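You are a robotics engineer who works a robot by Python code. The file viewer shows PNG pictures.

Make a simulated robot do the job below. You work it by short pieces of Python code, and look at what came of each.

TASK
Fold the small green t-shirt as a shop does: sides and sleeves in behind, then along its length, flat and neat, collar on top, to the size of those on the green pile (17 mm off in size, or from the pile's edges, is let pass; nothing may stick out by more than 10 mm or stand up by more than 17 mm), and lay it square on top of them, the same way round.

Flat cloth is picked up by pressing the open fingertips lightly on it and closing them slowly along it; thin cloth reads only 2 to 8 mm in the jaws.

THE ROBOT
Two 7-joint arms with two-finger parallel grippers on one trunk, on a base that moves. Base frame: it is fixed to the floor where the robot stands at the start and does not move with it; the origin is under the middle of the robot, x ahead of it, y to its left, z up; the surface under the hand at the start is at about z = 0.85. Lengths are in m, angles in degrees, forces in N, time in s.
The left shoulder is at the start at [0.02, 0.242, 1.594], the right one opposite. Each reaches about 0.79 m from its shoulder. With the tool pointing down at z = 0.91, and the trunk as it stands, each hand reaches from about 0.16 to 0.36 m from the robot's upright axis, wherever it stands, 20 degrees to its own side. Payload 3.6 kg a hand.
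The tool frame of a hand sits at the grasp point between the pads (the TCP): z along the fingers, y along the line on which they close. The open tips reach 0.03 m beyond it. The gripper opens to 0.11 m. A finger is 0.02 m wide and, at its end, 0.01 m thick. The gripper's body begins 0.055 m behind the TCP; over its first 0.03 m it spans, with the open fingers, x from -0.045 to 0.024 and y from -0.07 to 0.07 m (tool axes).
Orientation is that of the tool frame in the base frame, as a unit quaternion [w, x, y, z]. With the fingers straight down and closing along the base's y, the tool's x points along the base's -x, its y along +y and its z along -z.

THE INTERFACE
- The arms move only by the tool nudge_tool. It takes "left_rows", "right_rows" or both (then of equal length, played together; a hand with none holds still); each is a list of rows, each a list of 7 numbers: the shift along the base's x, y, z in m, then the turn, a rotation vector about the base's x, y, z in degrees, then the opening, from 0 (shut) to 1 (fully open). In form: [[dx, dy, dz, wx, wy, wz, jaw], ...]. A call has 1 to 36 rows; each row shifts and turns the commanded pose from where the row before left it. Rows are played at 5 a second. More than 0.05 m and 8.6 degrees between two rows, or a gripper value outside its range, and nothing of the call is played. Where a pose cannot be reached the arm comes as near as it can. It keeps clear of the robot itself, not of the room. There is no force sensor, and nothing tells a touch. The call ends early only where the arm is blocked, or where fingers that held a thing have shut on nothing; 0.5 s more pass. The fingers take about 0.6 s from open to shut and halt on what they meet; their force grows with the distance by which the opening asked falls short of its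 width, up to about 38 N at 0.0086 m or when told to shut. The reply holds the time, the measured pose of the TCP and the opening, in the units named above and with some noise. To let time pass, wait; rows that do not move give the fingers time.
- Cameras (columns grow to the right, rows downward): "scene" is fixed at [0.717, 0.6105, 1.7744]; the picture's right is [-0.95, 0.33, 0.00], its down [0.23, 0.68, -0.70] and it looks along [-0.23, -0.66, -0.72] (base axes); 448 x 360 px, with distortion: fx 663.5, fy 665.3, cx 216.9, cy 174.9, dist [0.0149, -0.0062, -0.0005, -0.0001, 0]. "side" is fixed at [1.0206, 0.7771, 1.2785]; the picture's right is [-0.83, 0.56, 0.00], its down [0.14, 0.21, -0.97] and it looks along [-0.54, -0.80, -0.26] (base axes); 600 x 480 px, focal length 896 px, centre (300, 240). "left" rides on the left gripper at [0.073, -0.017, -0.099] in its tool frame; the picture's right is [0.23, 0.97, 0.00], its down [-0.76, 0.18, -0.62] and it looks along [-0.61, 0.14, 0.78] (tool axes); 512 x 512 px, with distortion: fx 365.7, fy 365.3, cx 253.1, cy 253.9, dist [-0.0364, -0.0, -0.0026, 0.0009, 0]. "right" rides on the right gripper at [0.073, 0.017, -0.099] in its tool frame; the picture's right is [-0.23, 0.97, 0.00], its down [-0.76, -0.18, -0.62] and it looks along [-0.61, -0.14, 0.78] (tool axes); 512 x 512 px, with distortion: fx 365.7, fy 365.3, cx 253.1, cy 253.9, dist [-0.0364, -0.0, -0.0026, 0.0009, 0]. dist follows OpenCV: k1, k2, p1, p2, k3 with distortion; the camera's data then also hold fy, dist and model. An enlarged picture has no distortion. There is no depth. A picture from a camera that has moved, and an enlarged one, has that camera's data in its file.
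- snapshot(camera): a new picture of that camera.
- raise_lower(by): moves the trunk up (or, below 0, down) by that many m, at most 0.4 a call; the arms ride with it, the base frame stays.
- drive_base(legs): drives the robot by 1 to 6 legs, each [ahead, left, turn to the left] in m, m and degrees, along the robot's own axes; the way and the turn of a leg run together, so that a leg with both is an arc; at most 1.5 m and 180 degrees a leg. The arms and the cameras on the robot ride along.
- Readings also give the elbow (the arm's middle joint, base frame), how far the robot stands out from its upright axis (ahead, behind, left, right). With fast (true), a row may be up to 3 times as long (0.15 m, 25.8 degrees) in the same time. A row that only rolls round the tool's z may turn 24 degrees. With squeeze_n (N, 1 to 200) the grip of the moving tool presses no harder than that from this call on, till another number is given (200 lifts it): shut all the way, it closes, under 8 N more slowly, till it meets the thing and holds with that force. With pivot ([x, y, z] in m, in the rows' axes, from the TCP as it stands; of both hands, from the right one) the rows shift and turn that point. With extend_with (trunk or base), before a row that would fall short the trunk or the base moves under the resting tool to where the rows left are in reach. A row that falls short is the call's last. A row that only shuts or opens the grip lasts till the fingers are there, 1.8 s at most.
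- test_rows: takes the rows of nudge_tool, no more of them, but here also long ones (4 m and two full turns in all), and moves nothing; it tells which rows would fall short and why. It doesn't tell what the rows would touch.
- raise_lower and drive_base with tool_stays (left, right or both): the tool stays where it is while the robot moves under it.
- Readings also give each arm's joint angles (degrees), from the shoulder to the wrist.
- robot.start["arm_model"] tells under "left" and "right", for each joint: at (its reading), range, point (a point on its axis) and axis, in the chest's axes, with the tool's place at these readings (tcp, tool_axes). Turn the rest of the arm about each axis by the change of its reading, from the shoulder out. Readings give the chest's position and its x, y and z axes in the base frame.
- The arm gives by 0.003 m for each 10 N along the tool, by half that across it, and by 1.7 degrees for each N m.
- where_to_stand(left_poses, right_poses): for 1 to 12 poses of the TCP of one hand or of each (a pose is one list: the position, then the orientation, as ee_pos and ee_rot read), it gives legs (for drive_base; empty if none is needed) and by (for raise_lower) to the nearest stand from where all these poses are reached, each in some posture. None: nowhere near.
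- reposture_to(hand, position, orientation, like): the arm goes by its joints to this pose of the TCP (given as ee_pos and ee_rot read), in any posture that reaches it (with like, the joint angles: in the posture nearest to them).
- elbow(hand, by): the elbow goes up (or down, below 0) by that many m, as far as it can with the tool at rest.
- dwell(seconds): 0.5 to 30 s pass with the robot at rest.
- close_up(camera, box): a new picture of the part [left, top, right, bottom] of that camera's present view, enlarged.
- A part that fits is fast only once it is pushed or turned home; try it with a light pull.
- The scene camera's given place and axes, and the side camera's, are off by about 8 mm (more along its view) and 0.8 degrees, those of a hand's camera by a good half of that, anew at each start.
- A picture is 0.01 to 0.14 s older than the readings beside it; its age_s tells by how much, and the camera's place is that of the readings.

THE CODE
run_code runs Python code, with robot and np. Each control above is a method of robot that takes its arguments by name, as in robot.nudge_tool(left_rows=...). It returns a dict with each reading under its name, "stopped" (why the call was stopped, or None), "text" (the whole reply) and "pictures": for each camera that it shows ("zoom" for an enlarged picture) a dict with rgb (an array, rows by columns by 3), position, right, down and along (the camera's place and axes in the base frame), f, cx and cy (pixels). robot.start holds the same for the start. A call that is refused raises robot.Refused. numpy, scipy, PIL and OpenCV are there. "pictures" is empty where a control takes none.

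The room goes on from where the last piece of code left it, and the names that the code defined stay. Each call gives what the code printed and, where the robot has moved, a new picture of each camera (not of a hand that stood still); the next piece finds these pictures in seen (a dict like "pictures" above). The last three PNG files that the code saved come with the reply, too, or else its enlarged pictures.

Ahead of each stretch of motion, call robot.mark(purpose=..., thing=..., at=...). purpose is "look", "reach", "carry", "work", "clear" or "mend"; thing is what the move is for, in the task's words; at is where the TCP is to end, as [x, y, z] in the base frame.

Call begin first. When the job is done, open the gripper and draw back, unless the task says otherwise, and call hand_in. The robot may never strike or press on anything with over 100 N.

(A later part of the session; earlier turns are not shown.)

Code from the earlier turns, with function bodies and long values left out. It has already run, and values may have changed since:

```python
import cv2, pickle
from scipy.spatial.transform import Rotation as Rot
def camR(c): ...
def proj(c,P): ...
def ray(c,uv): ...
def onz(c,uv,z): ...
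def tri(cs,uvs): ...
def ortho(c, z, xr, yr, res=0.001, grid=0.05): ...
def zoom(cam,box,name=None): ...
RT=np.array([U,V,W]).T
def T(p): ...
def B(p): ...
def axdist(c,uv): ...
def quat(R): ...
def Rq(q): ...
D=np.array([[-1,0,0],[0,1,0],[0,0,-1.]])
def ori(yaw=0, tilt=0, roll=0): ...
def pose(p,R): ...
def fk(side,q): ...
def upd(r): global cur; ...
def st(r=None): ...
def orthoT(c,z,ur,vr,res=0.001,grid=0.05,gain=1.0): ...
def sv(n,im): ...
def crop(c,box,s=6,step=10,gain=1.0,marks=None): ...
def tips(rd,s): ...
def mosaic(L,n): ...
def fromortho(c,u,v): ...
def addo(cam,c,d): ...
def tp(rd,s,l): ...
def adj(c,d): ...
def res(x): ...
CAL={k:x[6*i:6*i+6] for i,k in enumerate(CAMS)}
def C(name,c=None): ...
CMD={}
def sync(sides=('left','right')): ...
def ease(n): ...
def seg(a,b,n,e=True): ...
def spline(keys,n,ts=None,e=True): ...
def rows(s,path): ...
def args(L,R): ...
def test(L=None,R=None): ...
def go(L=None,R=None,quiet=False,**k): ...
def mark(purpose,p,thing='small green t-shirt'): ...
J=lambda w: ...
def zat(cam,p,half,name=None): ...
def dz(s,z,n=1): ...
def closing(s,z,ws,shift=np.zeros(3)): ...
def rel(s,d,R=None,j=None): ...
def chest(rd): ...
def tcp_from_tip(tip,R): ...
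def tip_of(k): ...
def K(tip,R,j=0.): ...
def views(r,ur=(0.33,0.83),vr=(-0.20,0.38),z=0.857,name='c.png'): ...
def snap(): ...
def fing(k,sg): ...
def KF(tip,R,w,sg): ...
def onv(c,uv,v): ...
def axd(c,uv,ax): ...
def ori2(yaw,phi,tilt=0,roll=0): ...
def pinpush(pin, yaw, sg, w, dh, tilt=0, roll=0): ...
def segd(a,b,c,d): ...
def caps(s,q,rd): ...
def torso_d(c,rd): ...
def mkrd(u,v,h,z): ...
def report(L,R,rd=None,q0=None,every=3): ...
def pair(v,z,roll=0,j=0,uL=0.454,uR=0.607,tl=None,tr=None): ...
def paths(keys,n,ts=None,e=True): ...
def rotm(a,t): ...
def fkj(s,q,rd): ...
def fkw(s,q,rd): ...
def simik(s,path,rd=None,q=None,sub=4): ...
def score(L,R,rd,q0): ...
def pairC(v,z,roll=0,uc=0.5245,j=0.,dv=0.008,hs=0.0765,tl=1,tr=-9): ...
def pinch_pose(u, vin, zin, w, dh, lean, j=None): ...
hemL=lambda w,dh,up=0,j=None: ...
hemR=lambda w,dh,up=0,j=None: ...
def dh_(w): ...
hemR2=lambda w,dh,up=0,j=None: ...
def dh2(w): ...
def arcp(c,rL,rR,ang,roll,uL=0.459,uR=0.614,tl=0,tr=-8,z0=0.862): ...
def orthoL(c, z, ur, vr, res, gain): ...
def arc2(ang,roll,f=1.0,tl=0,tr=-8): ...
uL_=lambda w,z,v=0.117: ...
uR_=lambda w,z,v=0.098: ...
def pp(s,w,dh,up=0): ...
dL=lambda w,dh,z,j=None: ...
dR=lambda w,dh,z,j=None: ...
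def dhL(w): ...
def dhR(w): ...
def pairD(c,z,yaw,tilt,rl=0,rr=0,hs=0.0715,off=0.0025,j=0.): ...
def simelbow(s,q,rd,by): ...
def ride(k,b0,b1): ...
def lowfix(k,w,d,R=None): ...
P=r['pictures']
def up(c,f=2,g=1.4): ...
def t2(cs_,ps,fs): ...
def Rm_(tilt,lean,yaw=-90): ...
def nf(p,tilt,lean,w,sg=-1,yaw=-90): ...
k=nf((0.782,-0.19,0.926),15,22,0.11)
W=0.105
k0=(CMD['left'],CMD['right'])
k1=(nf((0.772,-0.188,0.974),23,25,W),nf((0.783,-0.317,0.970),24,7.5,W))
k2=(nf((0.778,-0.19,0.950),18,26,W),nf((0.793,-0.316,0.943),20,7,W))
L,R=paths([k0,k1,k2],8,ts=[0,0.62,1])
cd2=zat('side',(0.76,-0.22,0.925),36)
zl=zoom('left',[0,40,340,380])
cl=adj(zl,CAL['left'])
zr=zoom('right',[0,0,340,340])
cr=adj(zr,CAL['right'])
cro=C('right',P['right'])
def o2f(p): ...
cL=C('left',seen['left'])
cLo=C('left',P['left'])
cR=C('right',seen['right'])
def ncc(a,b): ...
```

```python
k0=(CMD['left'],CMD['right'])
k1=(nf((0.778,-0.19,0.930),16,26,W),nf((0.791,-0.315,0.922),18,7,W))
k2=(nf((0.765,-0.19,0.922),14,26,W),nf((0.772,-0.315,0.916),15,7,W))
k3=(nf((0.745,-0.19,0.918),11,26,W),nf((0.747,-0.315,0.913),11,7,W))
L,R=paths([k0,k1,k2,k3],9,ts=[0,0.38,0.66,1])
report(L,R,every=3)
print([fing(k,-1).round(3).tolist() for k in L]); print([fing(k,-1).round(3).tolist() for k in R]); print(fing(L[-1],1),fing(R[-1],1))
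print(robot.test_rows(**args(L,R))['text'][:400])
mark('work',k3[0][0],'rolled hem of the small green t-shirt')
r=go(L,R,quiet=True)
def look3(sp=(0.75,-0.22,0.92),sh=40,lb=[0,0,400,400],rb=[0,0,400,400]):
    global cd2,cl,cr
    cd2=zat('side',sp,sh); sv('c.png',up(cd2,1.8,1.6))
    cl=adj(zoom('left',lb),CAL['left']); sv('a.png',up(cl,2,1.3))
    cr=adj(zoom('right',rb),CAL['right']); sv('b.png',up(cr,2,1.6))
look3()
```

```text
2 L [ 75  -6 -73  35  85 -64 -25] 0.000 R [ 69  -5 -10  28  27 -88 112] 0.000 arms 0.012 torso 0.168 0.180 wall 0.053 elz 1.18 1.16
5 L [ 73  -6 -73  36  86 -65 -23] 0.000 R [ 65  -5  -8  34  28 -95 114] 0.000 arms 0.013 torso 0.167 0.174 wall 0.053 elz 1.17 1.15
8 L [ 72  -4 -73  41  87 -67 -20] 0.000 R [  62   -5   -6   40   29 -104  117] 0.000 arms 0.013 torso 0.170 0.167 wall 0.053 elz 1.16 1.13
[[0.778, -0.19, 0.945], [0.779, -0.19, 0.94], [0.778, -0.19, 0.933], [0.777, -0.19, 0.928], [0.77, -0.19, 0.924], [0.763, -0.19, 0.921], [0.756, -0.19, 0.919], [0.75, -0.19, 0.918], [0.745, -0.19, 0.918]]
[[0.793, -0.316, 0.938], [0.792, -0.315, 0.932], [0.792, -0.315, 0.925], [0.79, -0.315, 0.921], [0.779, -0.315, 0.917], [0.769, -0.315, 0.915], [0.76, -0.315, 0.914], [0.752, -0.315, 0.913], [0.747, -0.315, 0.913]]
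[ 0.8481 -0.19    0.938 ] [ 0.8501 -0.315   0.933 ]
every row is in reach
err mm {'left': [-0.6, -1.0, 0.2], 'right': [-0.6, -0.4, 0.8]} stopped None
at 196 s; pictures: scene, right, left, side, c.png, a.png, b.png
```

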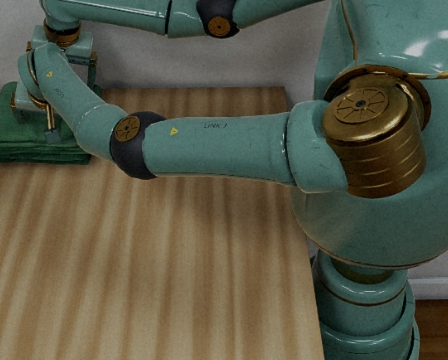

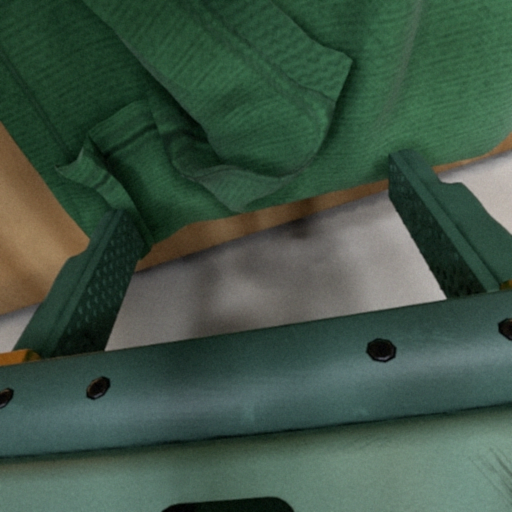

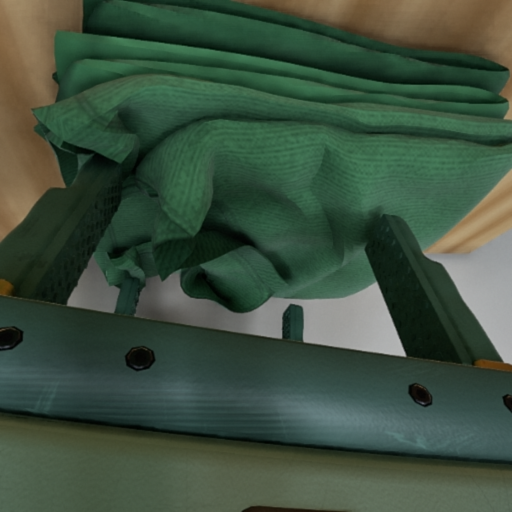

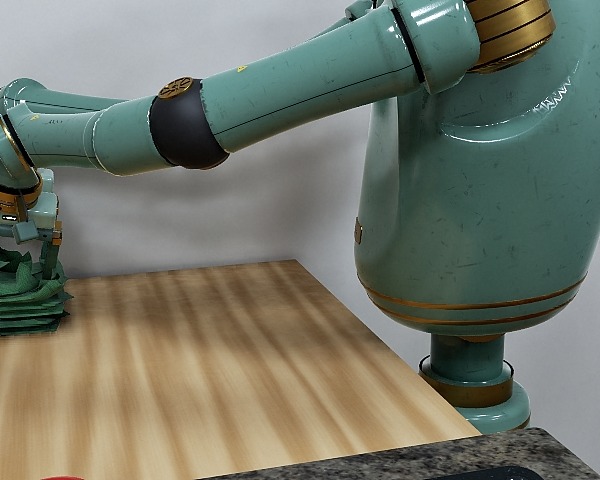

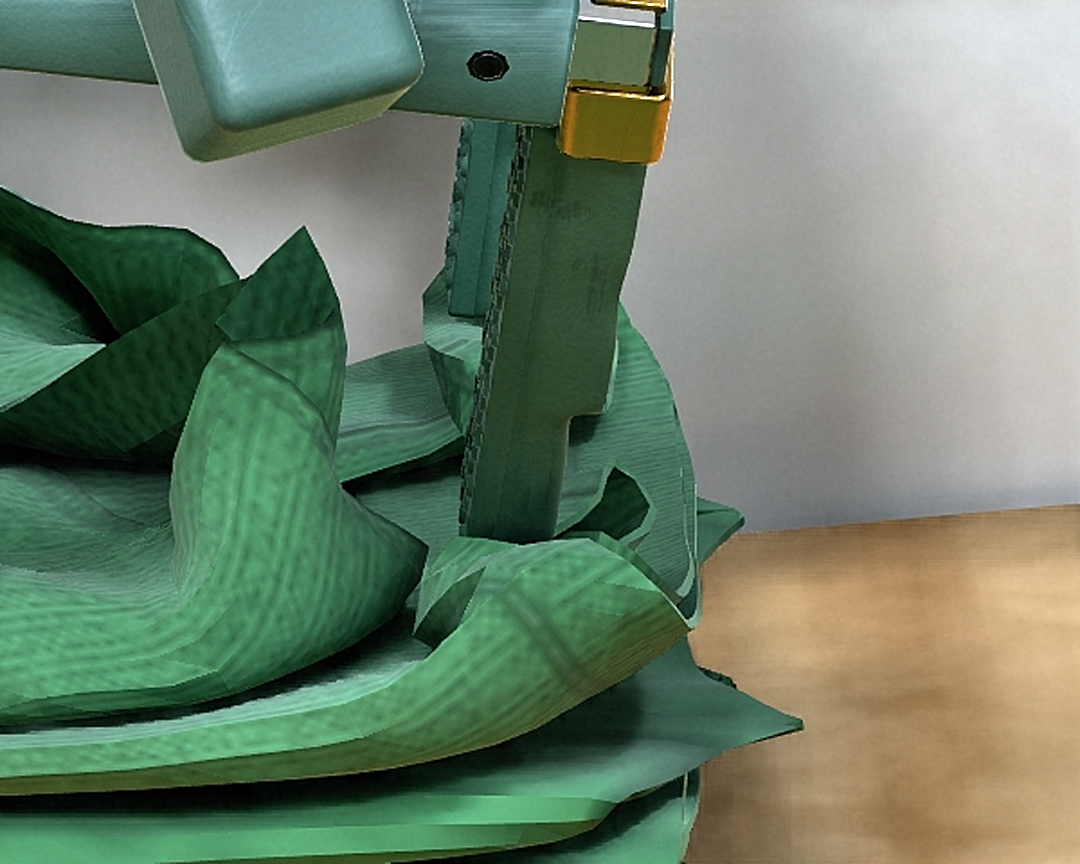

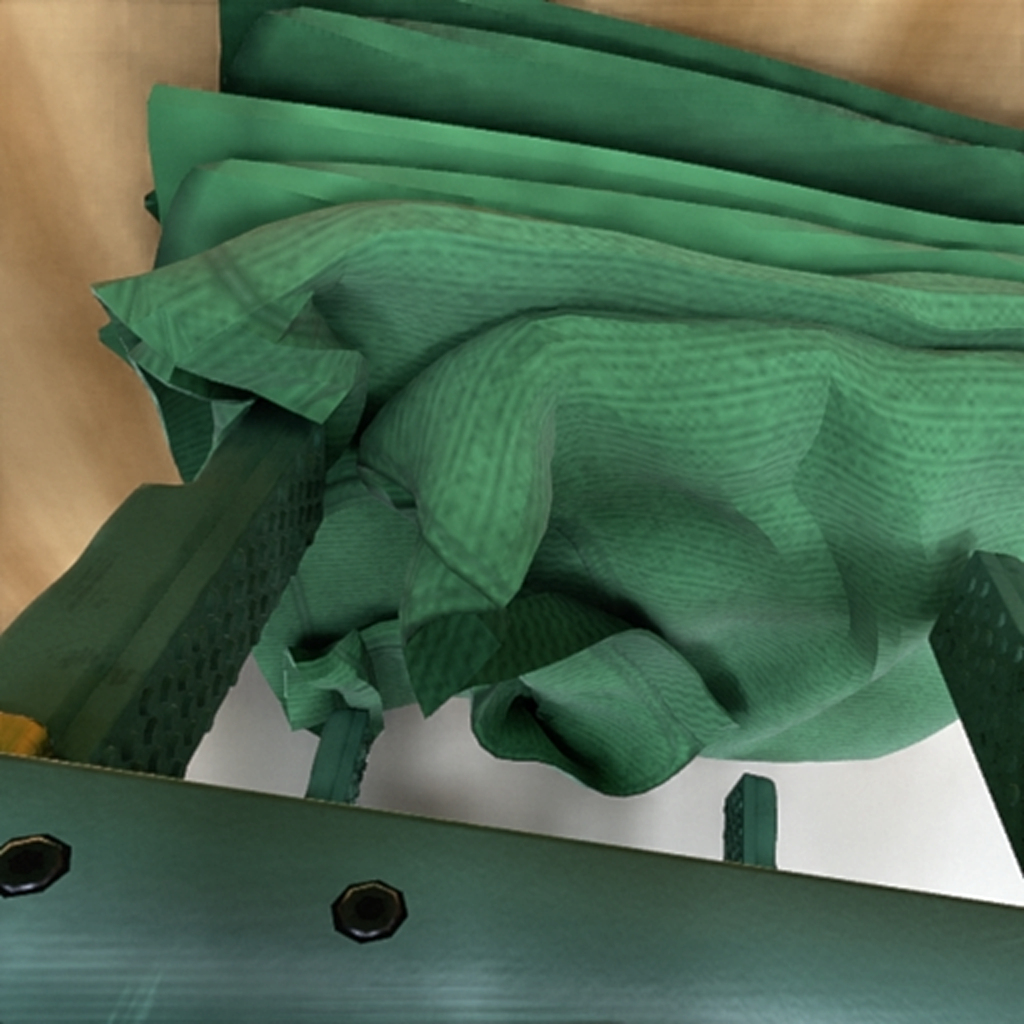

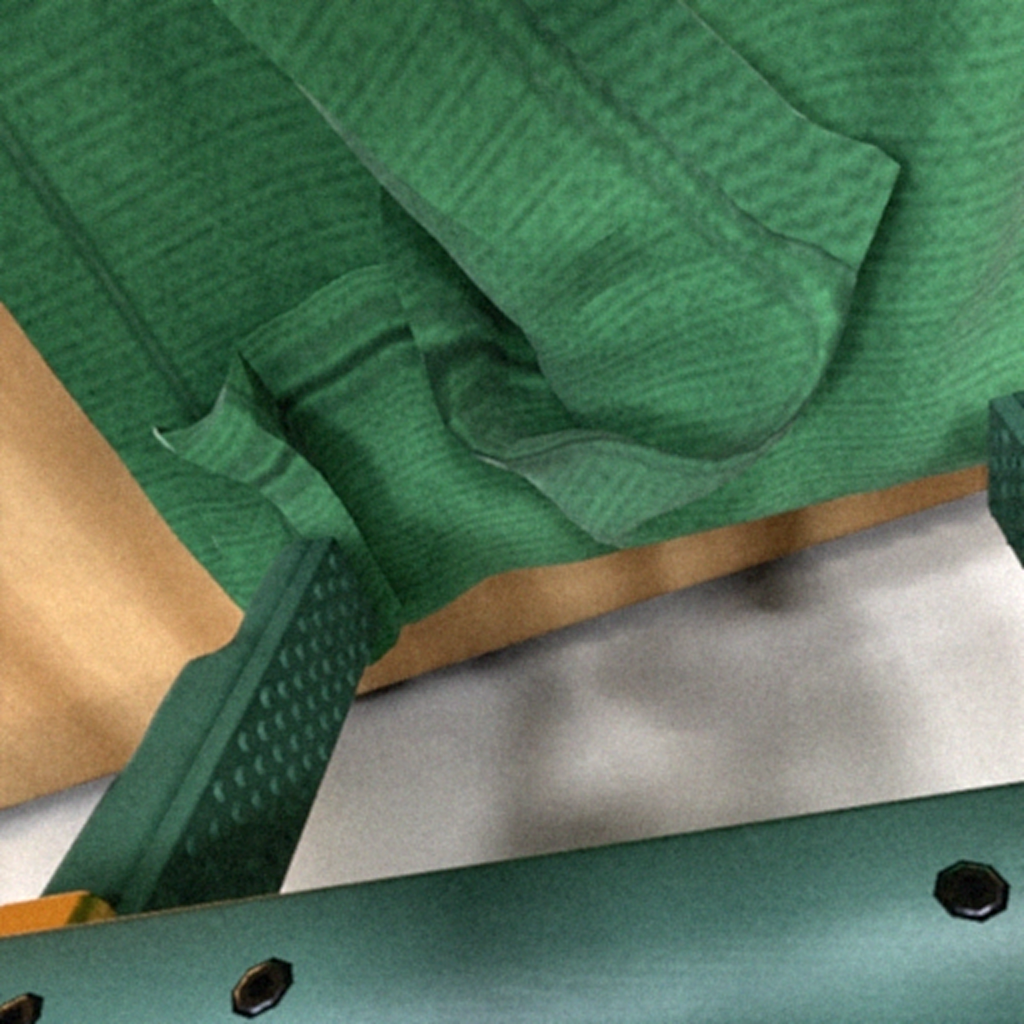

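```python
k0=(CMD['left'],CMD['right'])
k1=(nf((0.730,-0.180,0.914),8.5,26,W),nf((0.730,-0.306,0.909),8,7,W))
k2=(nf((0.710,-0.173,0.913),6,26,W),nf((0.710,-0.301,0.909),6,7,W))
L,R=paths([k0,k1,k2],6,ts=[0,0.5,1])
report(L,R,every=3)
print([fing(k,1).round(3).tolist() for k in L]); print([fing(k,1).round(3).tolist() for k in R])
print(robot.test_rows(**args(L,R))['text'][:400])
mark('work',k2[0][0],'rolled hem of the small green t-shirt')
r=go(L,R,quiet=True)
look3(lb=[0,0,460,460],rb=[0,0,460,460])
```

```text
2 L [ 70  -1 -72  47  87 -70 -16] 0.000 R [  59   -7   -4   44   29 -109  119] 0.000 arms 0.014 torso 0.177 0.157 wall 0.062 elz 1.15 1.12
5 L [ 69   3 -73  54  88 -72 -11] 0.000 R [  55   -8   -2   51   30 -117  121] 0.000 arms 0.017 torso 0.185 0.143 wall 0.067 elz 1.15 1.10
[[0.845, -0.187, 0.936], [0.84, -0.184, 0.933], [0.834, -0.18, 0.93], [0.827, -0.177, 0.927], [0.82, -0.174, 0.925], [0.814, -0.173, 0.924]]
[[0.847, -0.312, 0.93], [0.841, -0.309, 0.927], [0.834, -0.306, 0.924], [0.827, -0.304, 0.922], [0.819, -0.302, 0.921], [0.814, -0.301, 0.92]]
every row is in reach
err mm {'left': [-0.3, -0.1, 0.1], 'right': [-0.6, -0.7, -0.0]} stopped None
at 198 s; pictures: scene, right, left, side, c.png, a.png, b.png
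```

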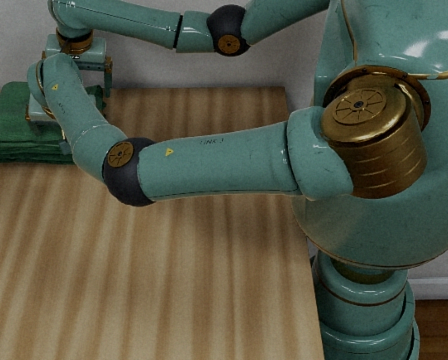

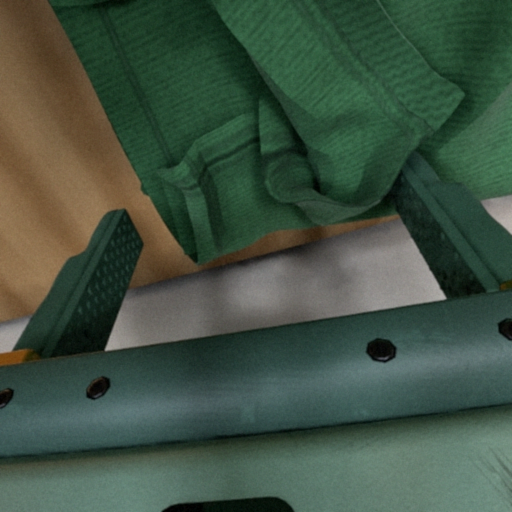

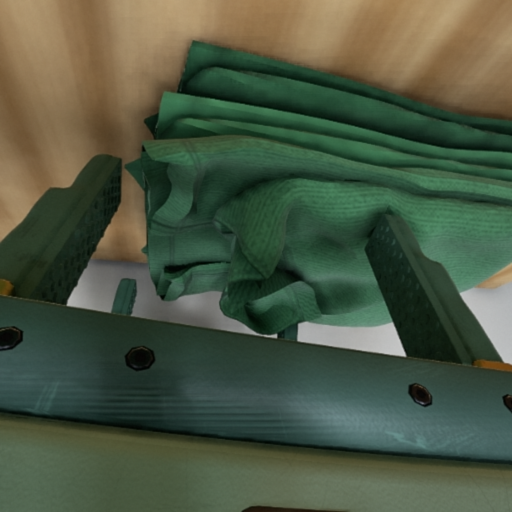

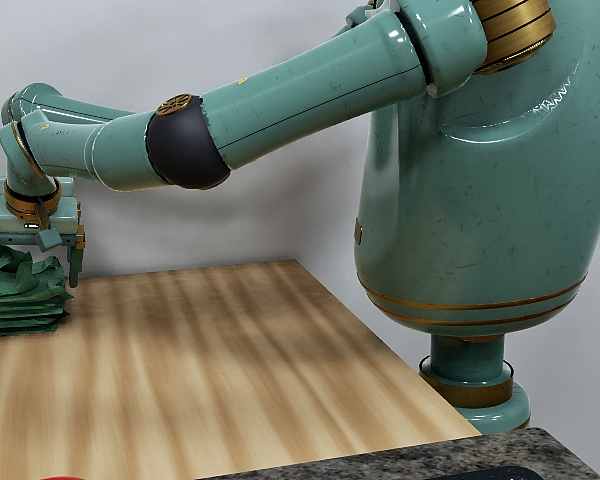

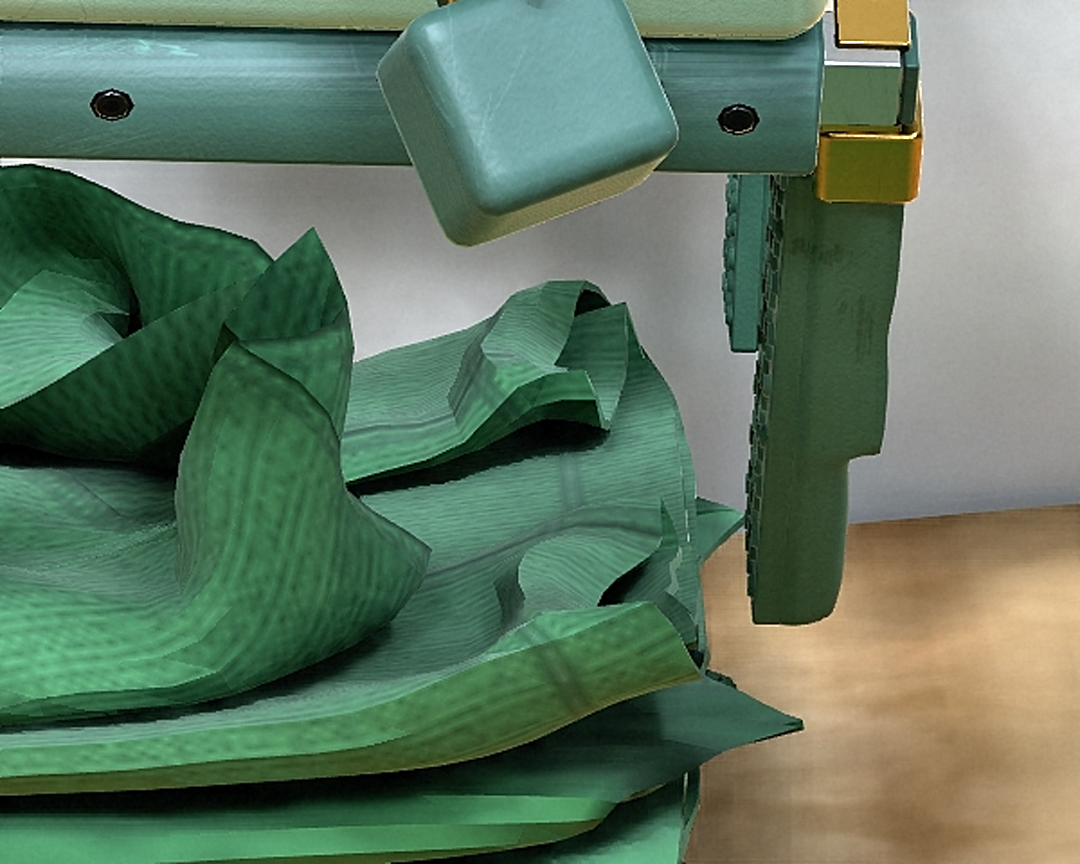

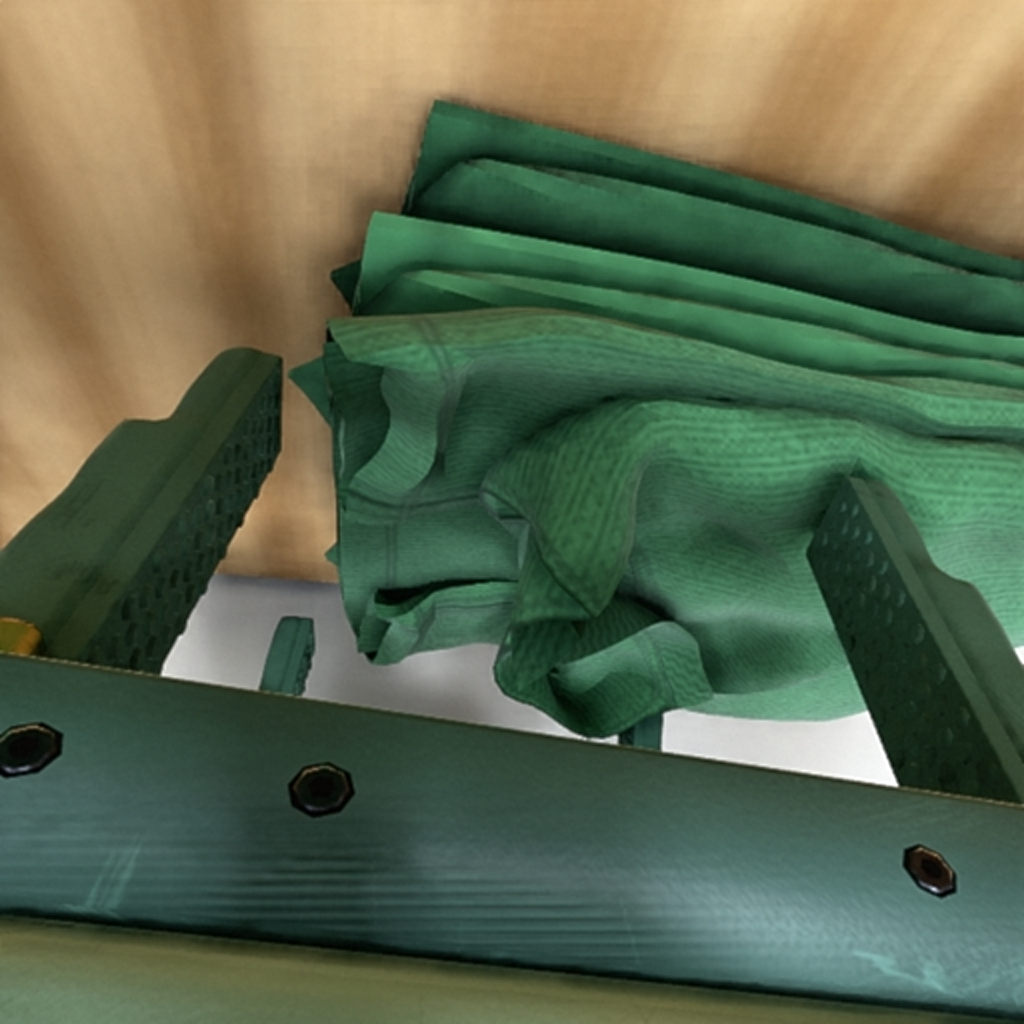

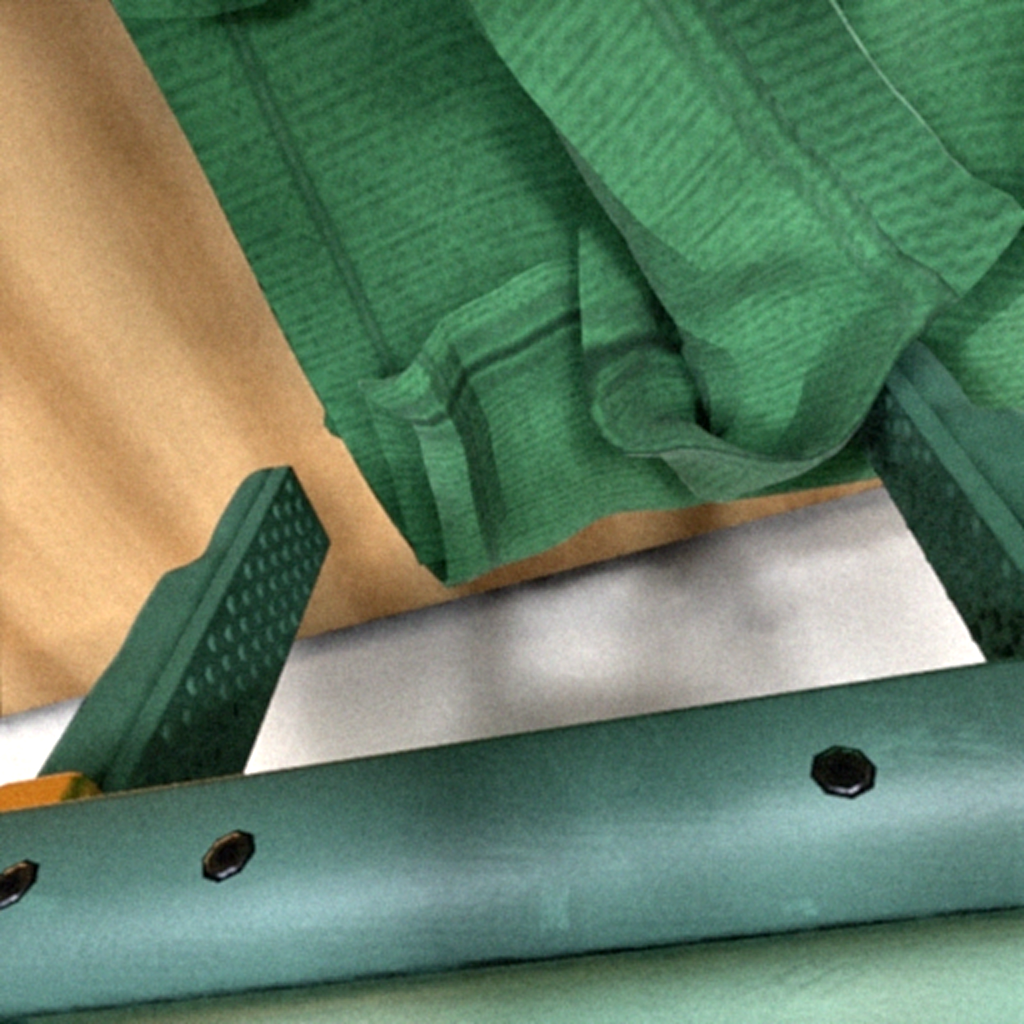

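```python
k0=(CMD['left'],CMD['right'])
k1=(nf((0.785,-0.179,0.930),3,26,W,1),nf((0.785,-0.306,0.929),3,7,W,1))
k2=(nf((0.755,-0.184,0.928),0,26,W,1),nf((0.755,-0.310,0.927),0,7,W,1))
L,R=paths([k0,k1,k2],8,ts=[0,0.5,1])
report(L,R,every=4)
print([fing(k,1).round(3).tolist() for k in L]); print([fing(k,-1).round(3).tolist() for k in R])
print(robot.test_rows(**args(L,R))['text'][:400])
mark('work',k2[0][0],'collar of the small green t-shirt')
r=go(L,R,quiet=True)
look3(lb=[150,50,512,412],rb=[150,0,512,362])
```

```text
3 L [ 70   4 -76  61  91 -74  -4] 0.000 R [  51   -9    1   61   34 -131  126] 0.000 arms 0.017 torso 0.191 0.130 wall 0.062 elz 1.15 1.08
7 L [ 69   5 -76  66  92 -76   1] 0.000 R [  48  -11    5   69   35 -141  127] 0.000 arms 0.016 torso 0.192 0.112 wall 0.058 elz 1.14 1.07
[[0.81, -0.174, 0.926], [0.803, -0.176, 0.928], [0.794, -0.177, 0.929], [0.785, -0.179, 0.93], [0.776, -0.181, 0.93], [0.767, -0.182, 0.929], [0.76, -0.183, 0.928], [0.755, -0.184, 0.928]]
[[0.705, -0.302, 0.912], [0.698, -0.303, 0.917], [0.689, -0.305, 0.921], [0.68, -0.306, 0.924], [0.671, -0.307, 0.925], [0.662, -0.308, 0.926], [0.655, -0.309, 0.927], [0.65, -0.31, 0.927]]
every row is in reach
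err mm {'left': [-0.9, -0.5, 0.3], 'right': [-0.7, -0.3, 0.7]} stopped None
at 200 s; pictures: scene, right, left, side, c.png, a.png, b.png
```

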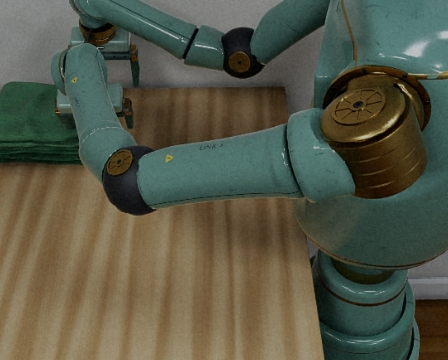

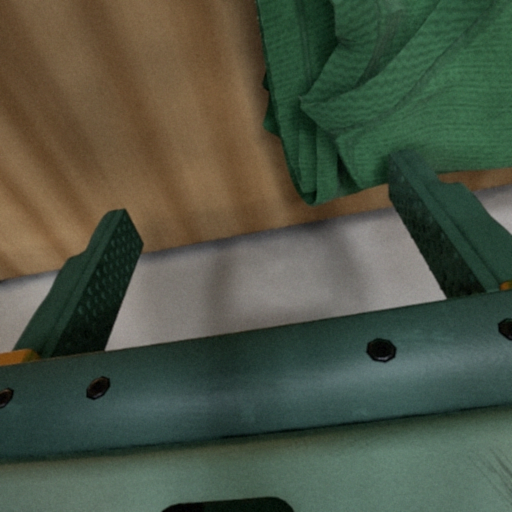

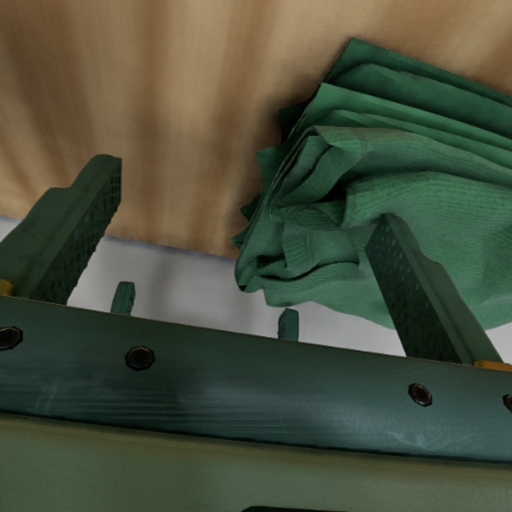

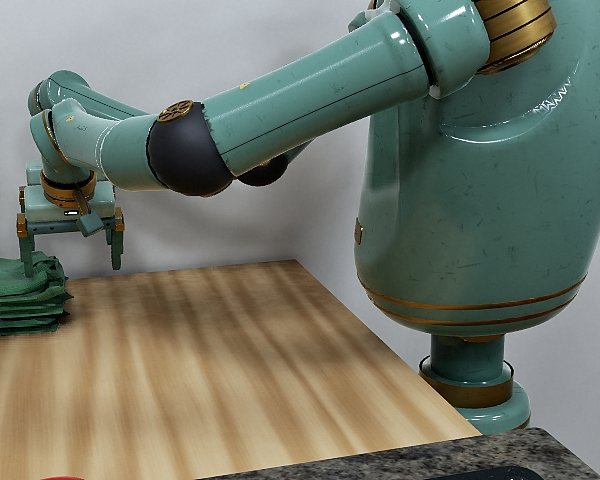

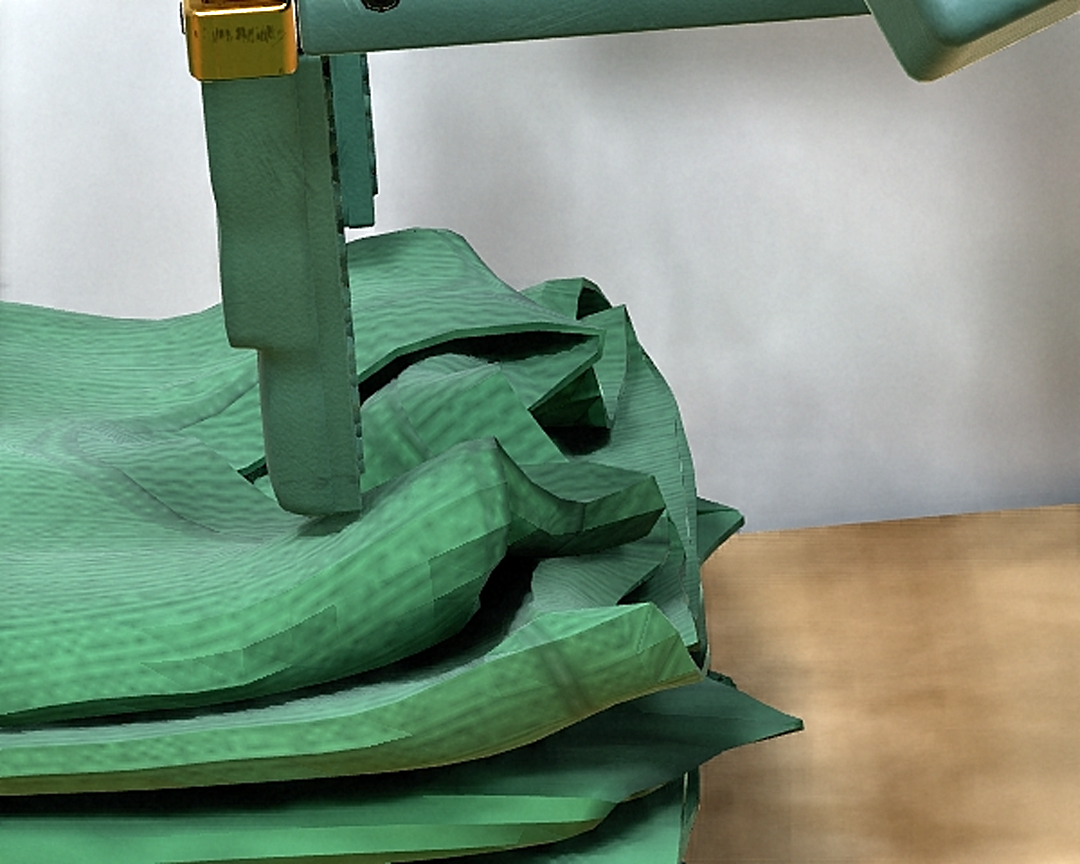

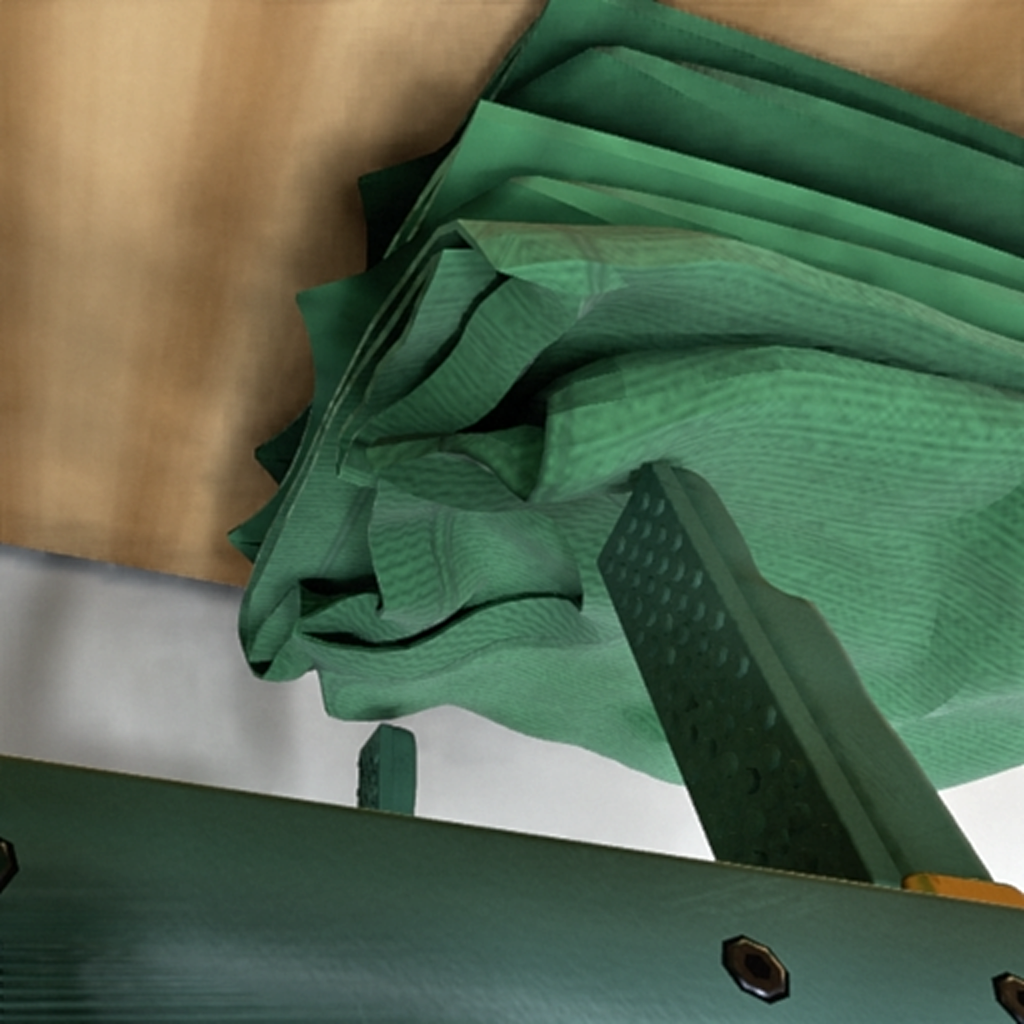

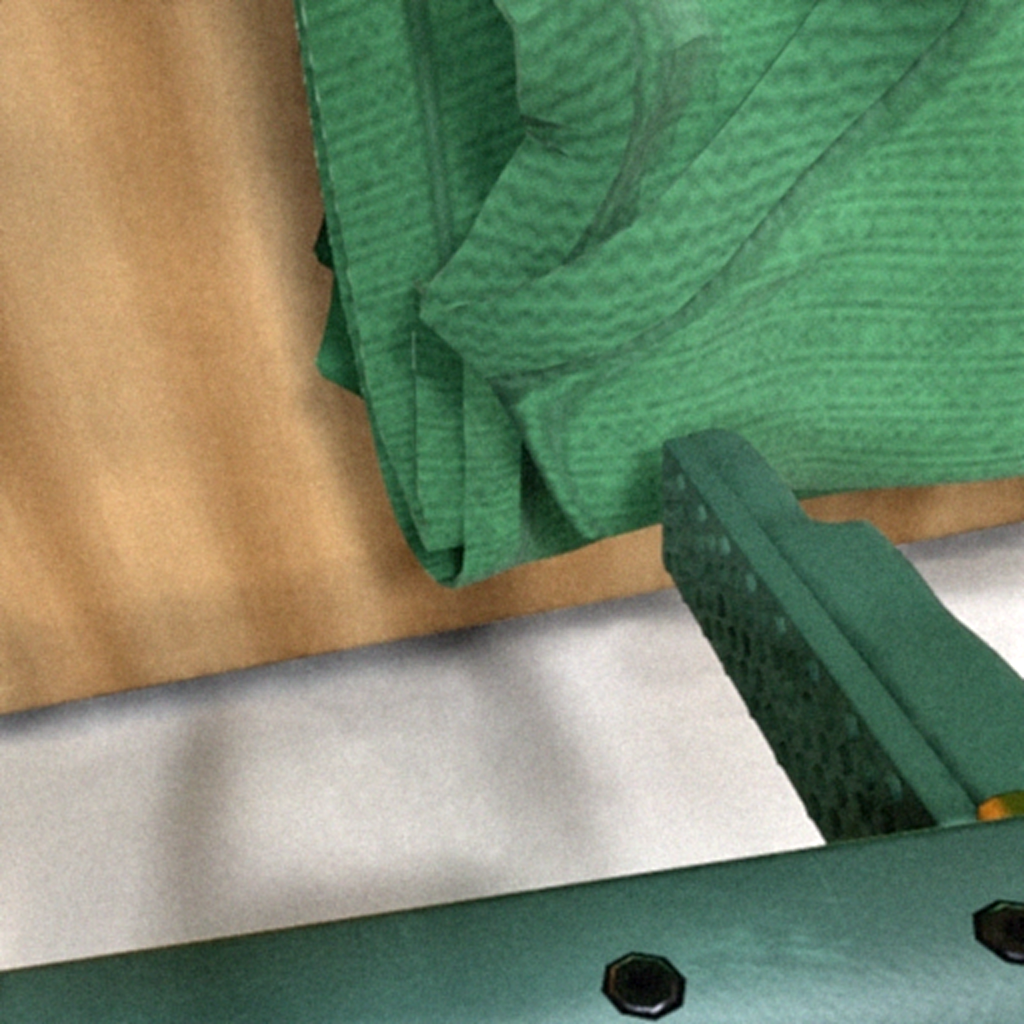

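```python
cs=zat('scene',(0.82,-0.25,0.9),50); sv('a.png',up(cs,2.5,1.8))
print('R rib tip',t2([cr,cd2],[(420,288),(603,335)],[2,1.8]), t2([cr,cl],[(420,288),(303,633)],[2,2]))
print('R shoulder',t2([cr,cl],[(597,540),(328,715)],[2,2]))
print('L rib tip',t2([cl,cd2],[(340,475),(655,478)],[2,1.8]))
print('L peak',t2([cl,cd2],[(535,498),(493,438)],[2,1.8]))
print('L sh side',t2([cl,cd2],[(548,395),(505,535)],[2,1.8]))
print('L hem corner',t2([cl,cd2],[(457,222),(700,678)],[2,1.8]))
print('L hem top',t2([cl,cd2],[(500,270),(655,603)],[2,1.8]))
print('R hem corner',t2([cr,cd2],[(455,588),(585,282)],[2,1.8]))
print('pile tip',t2([cl,cd2],[(297,295),(803,722)],[2,1.8]))
print('back neck',t2([cl,cd2],[(380,608),(500,365)],[2,1.8]))
sv('b.png',orthoL(cs,0.915,(0.68,0.96),(-0.38,-0.12),0.0003,1.8))
sv('c.png',orthoL(C('right',seen['right']),0.915,(0.68,0.90),(-0.38,-0.16),0.00025,1.8))
```

```text
R rib tip (array([ 0.7268, -0.2765,  0.9168]), array([0.0003, 0.0003])) (array([ 0.7262, -0.2769,  0.916 ]), array([0.0003, 0.0003]))
R shoulder (array([ 0.7454, -0.3196,  0.9206]), array([0.0021, 0.0021]))
L rib tip (array([ 0.7201, -0.2145,  0.9124]), array([0.0028, 0.0028]))
L peak (array([ 0.7415, -0.1816,  0.9299]), array([0.0009, 0.0009]))
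L sh side (array([ 0.7401, -0.1716,  0.9193]), array([0.0021, 0.0021]))
L hem corner (array([ 0.7191, -0.1567,  0.9042]), array([0.0006, 0.0006]))
L hem top (array([ 0.7237, -0.1525,  0.9156]), array([0.0008, 0.0008]))
R hem corner (array([ 0.7272, -0.3324,  0.9092]), array([0.0013, 0.0013]))
pile tip (array([ 0.7054, -0.2014,  0.8828]), array([0.0012, 0.0012]))
back neck (array([ 0.7396, -0.2559,  0.9178]), array([0.002, 0.002]))
at 200 s; pictures: a.png, b.png, c.png
```

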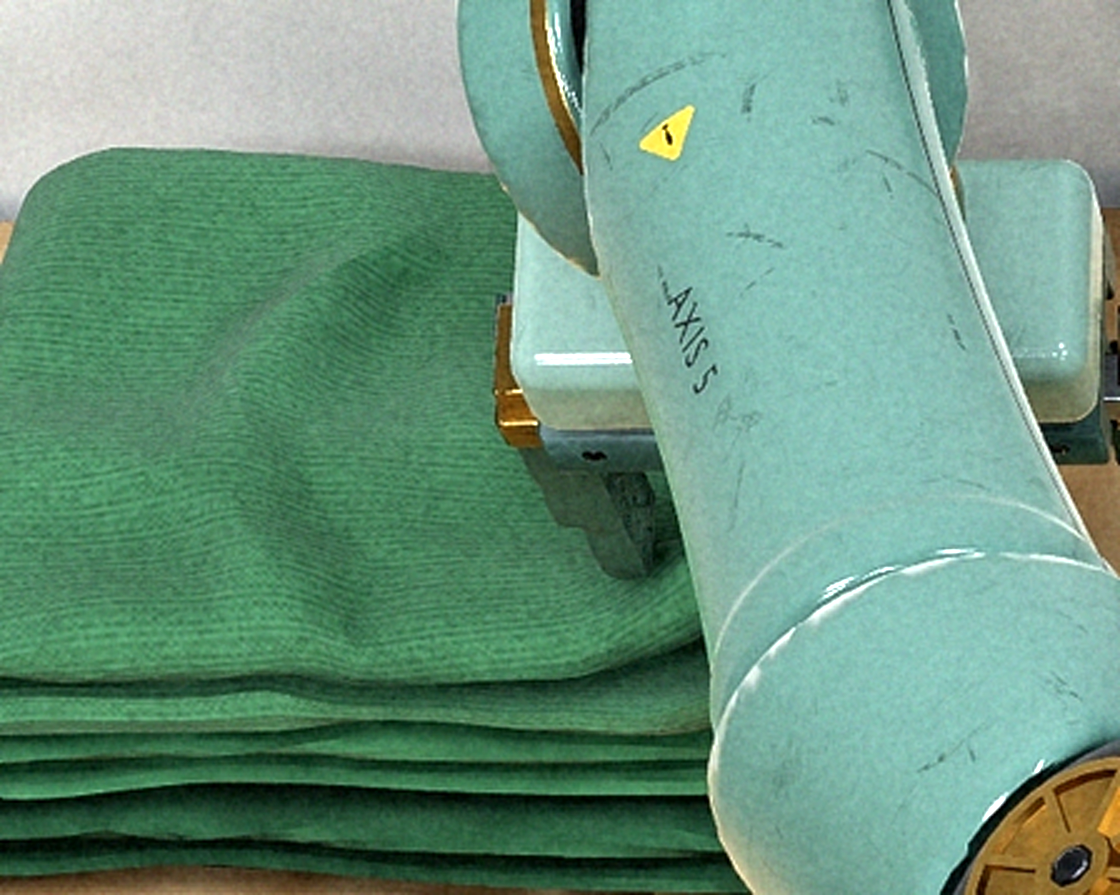

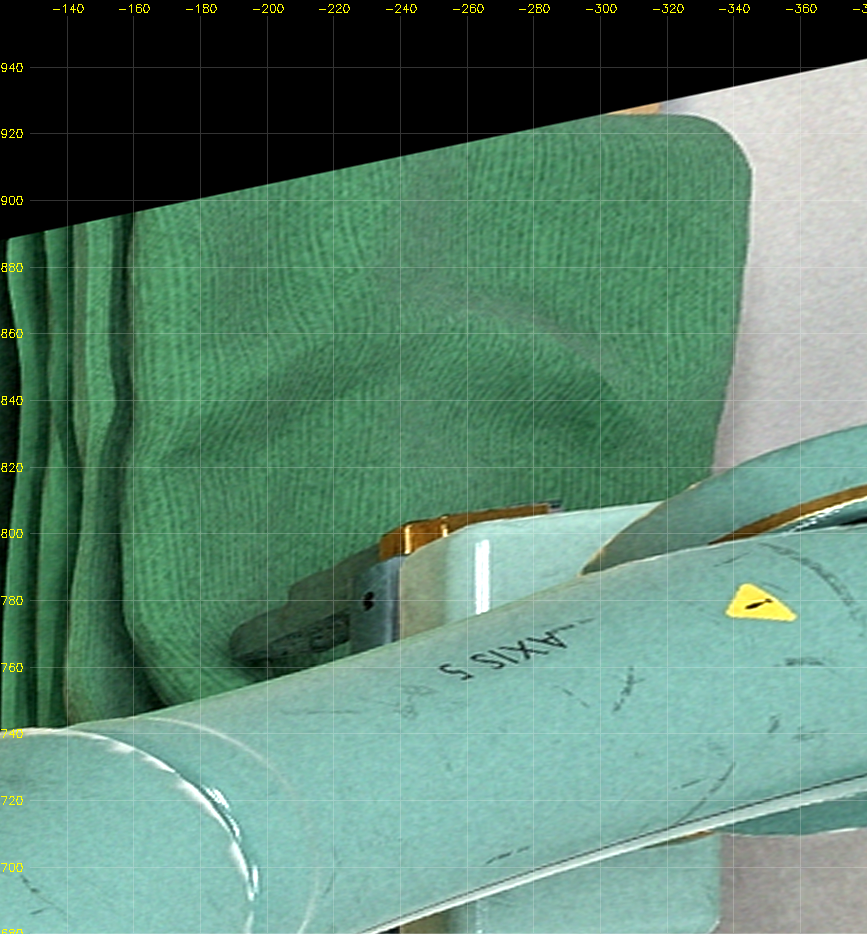

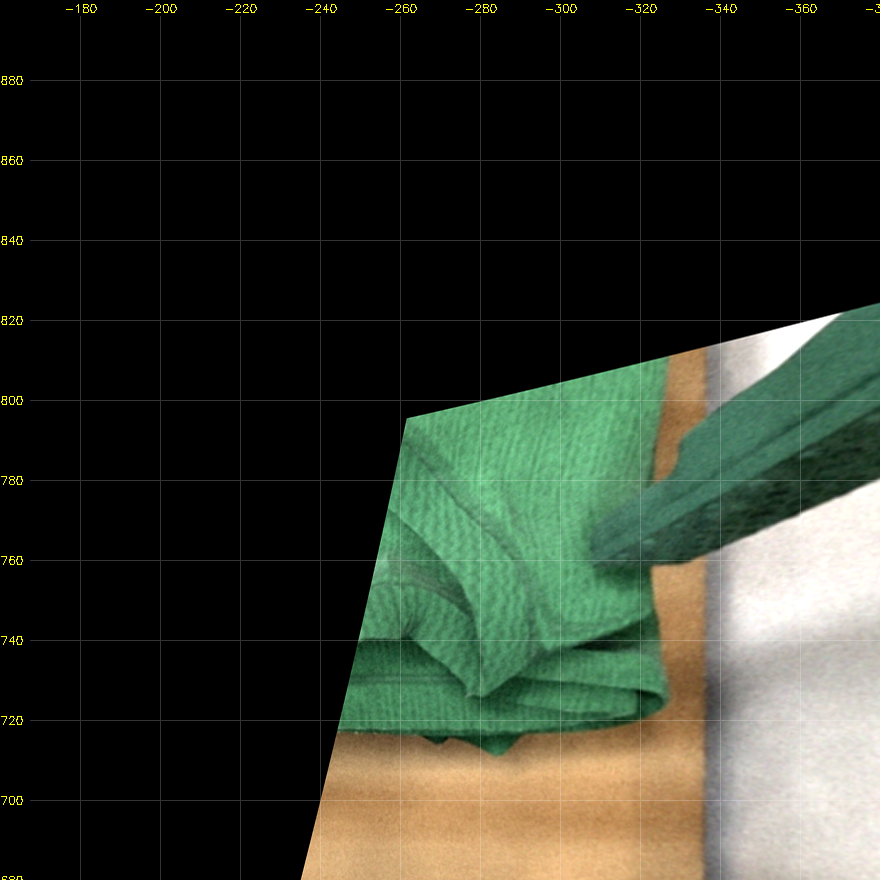

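```python
k0=(CMD['left'],CMD['right'])
k1=(nf((0.754,-0.184,0.914),0,26,W,1),nf((0.755,-0.310,0.910),0,7,W,1))
k2=(nf((0.747,-0.177,0.913),0,26,W,1),nf((0.747,-0.326,0.909),0,7,W,1))
L=seg(k0[0],k1[0],3,True)+seg(k1[0],k2[0],5,True); R=seg(k0[1],k1[1],3,True)+seg(k1[1],k2[1],5,True)
report(L,R,every=4)
print(robot.test_rows(**args(L,R))['text'][:400])
mark('work',k2[0][0],'shoulders of the small green t-shirt')
r=go(L,R,quiet=True)
look3(lb=[150,50,512,412],rb=[150,0,512,362])
```

```text
3 L [ 68   5 -76  65  91 -75   0] 0.000 R [  47  -10    4   67   34 -136  125] 0.000 arms 0.018 torso 0.188 0.113 wall 0.055 elz 1.14 1.06
7 L [ 67   6 -77  68  90 -75   2] 0.000 R [  46   -9    5   69   34 -137  124] 0.000 arms 0.036 torso 0.193 0.114 wall 0.042 elz 1.13 1.06
every row is in reach
err mm {'left': [-0.6, -0.2, 0.5], 'right': [-0.6, -0.6, 0.7]} stopped None
at 202 s; pictures: scene, right, left, side, c.png, a.png, b.png
```

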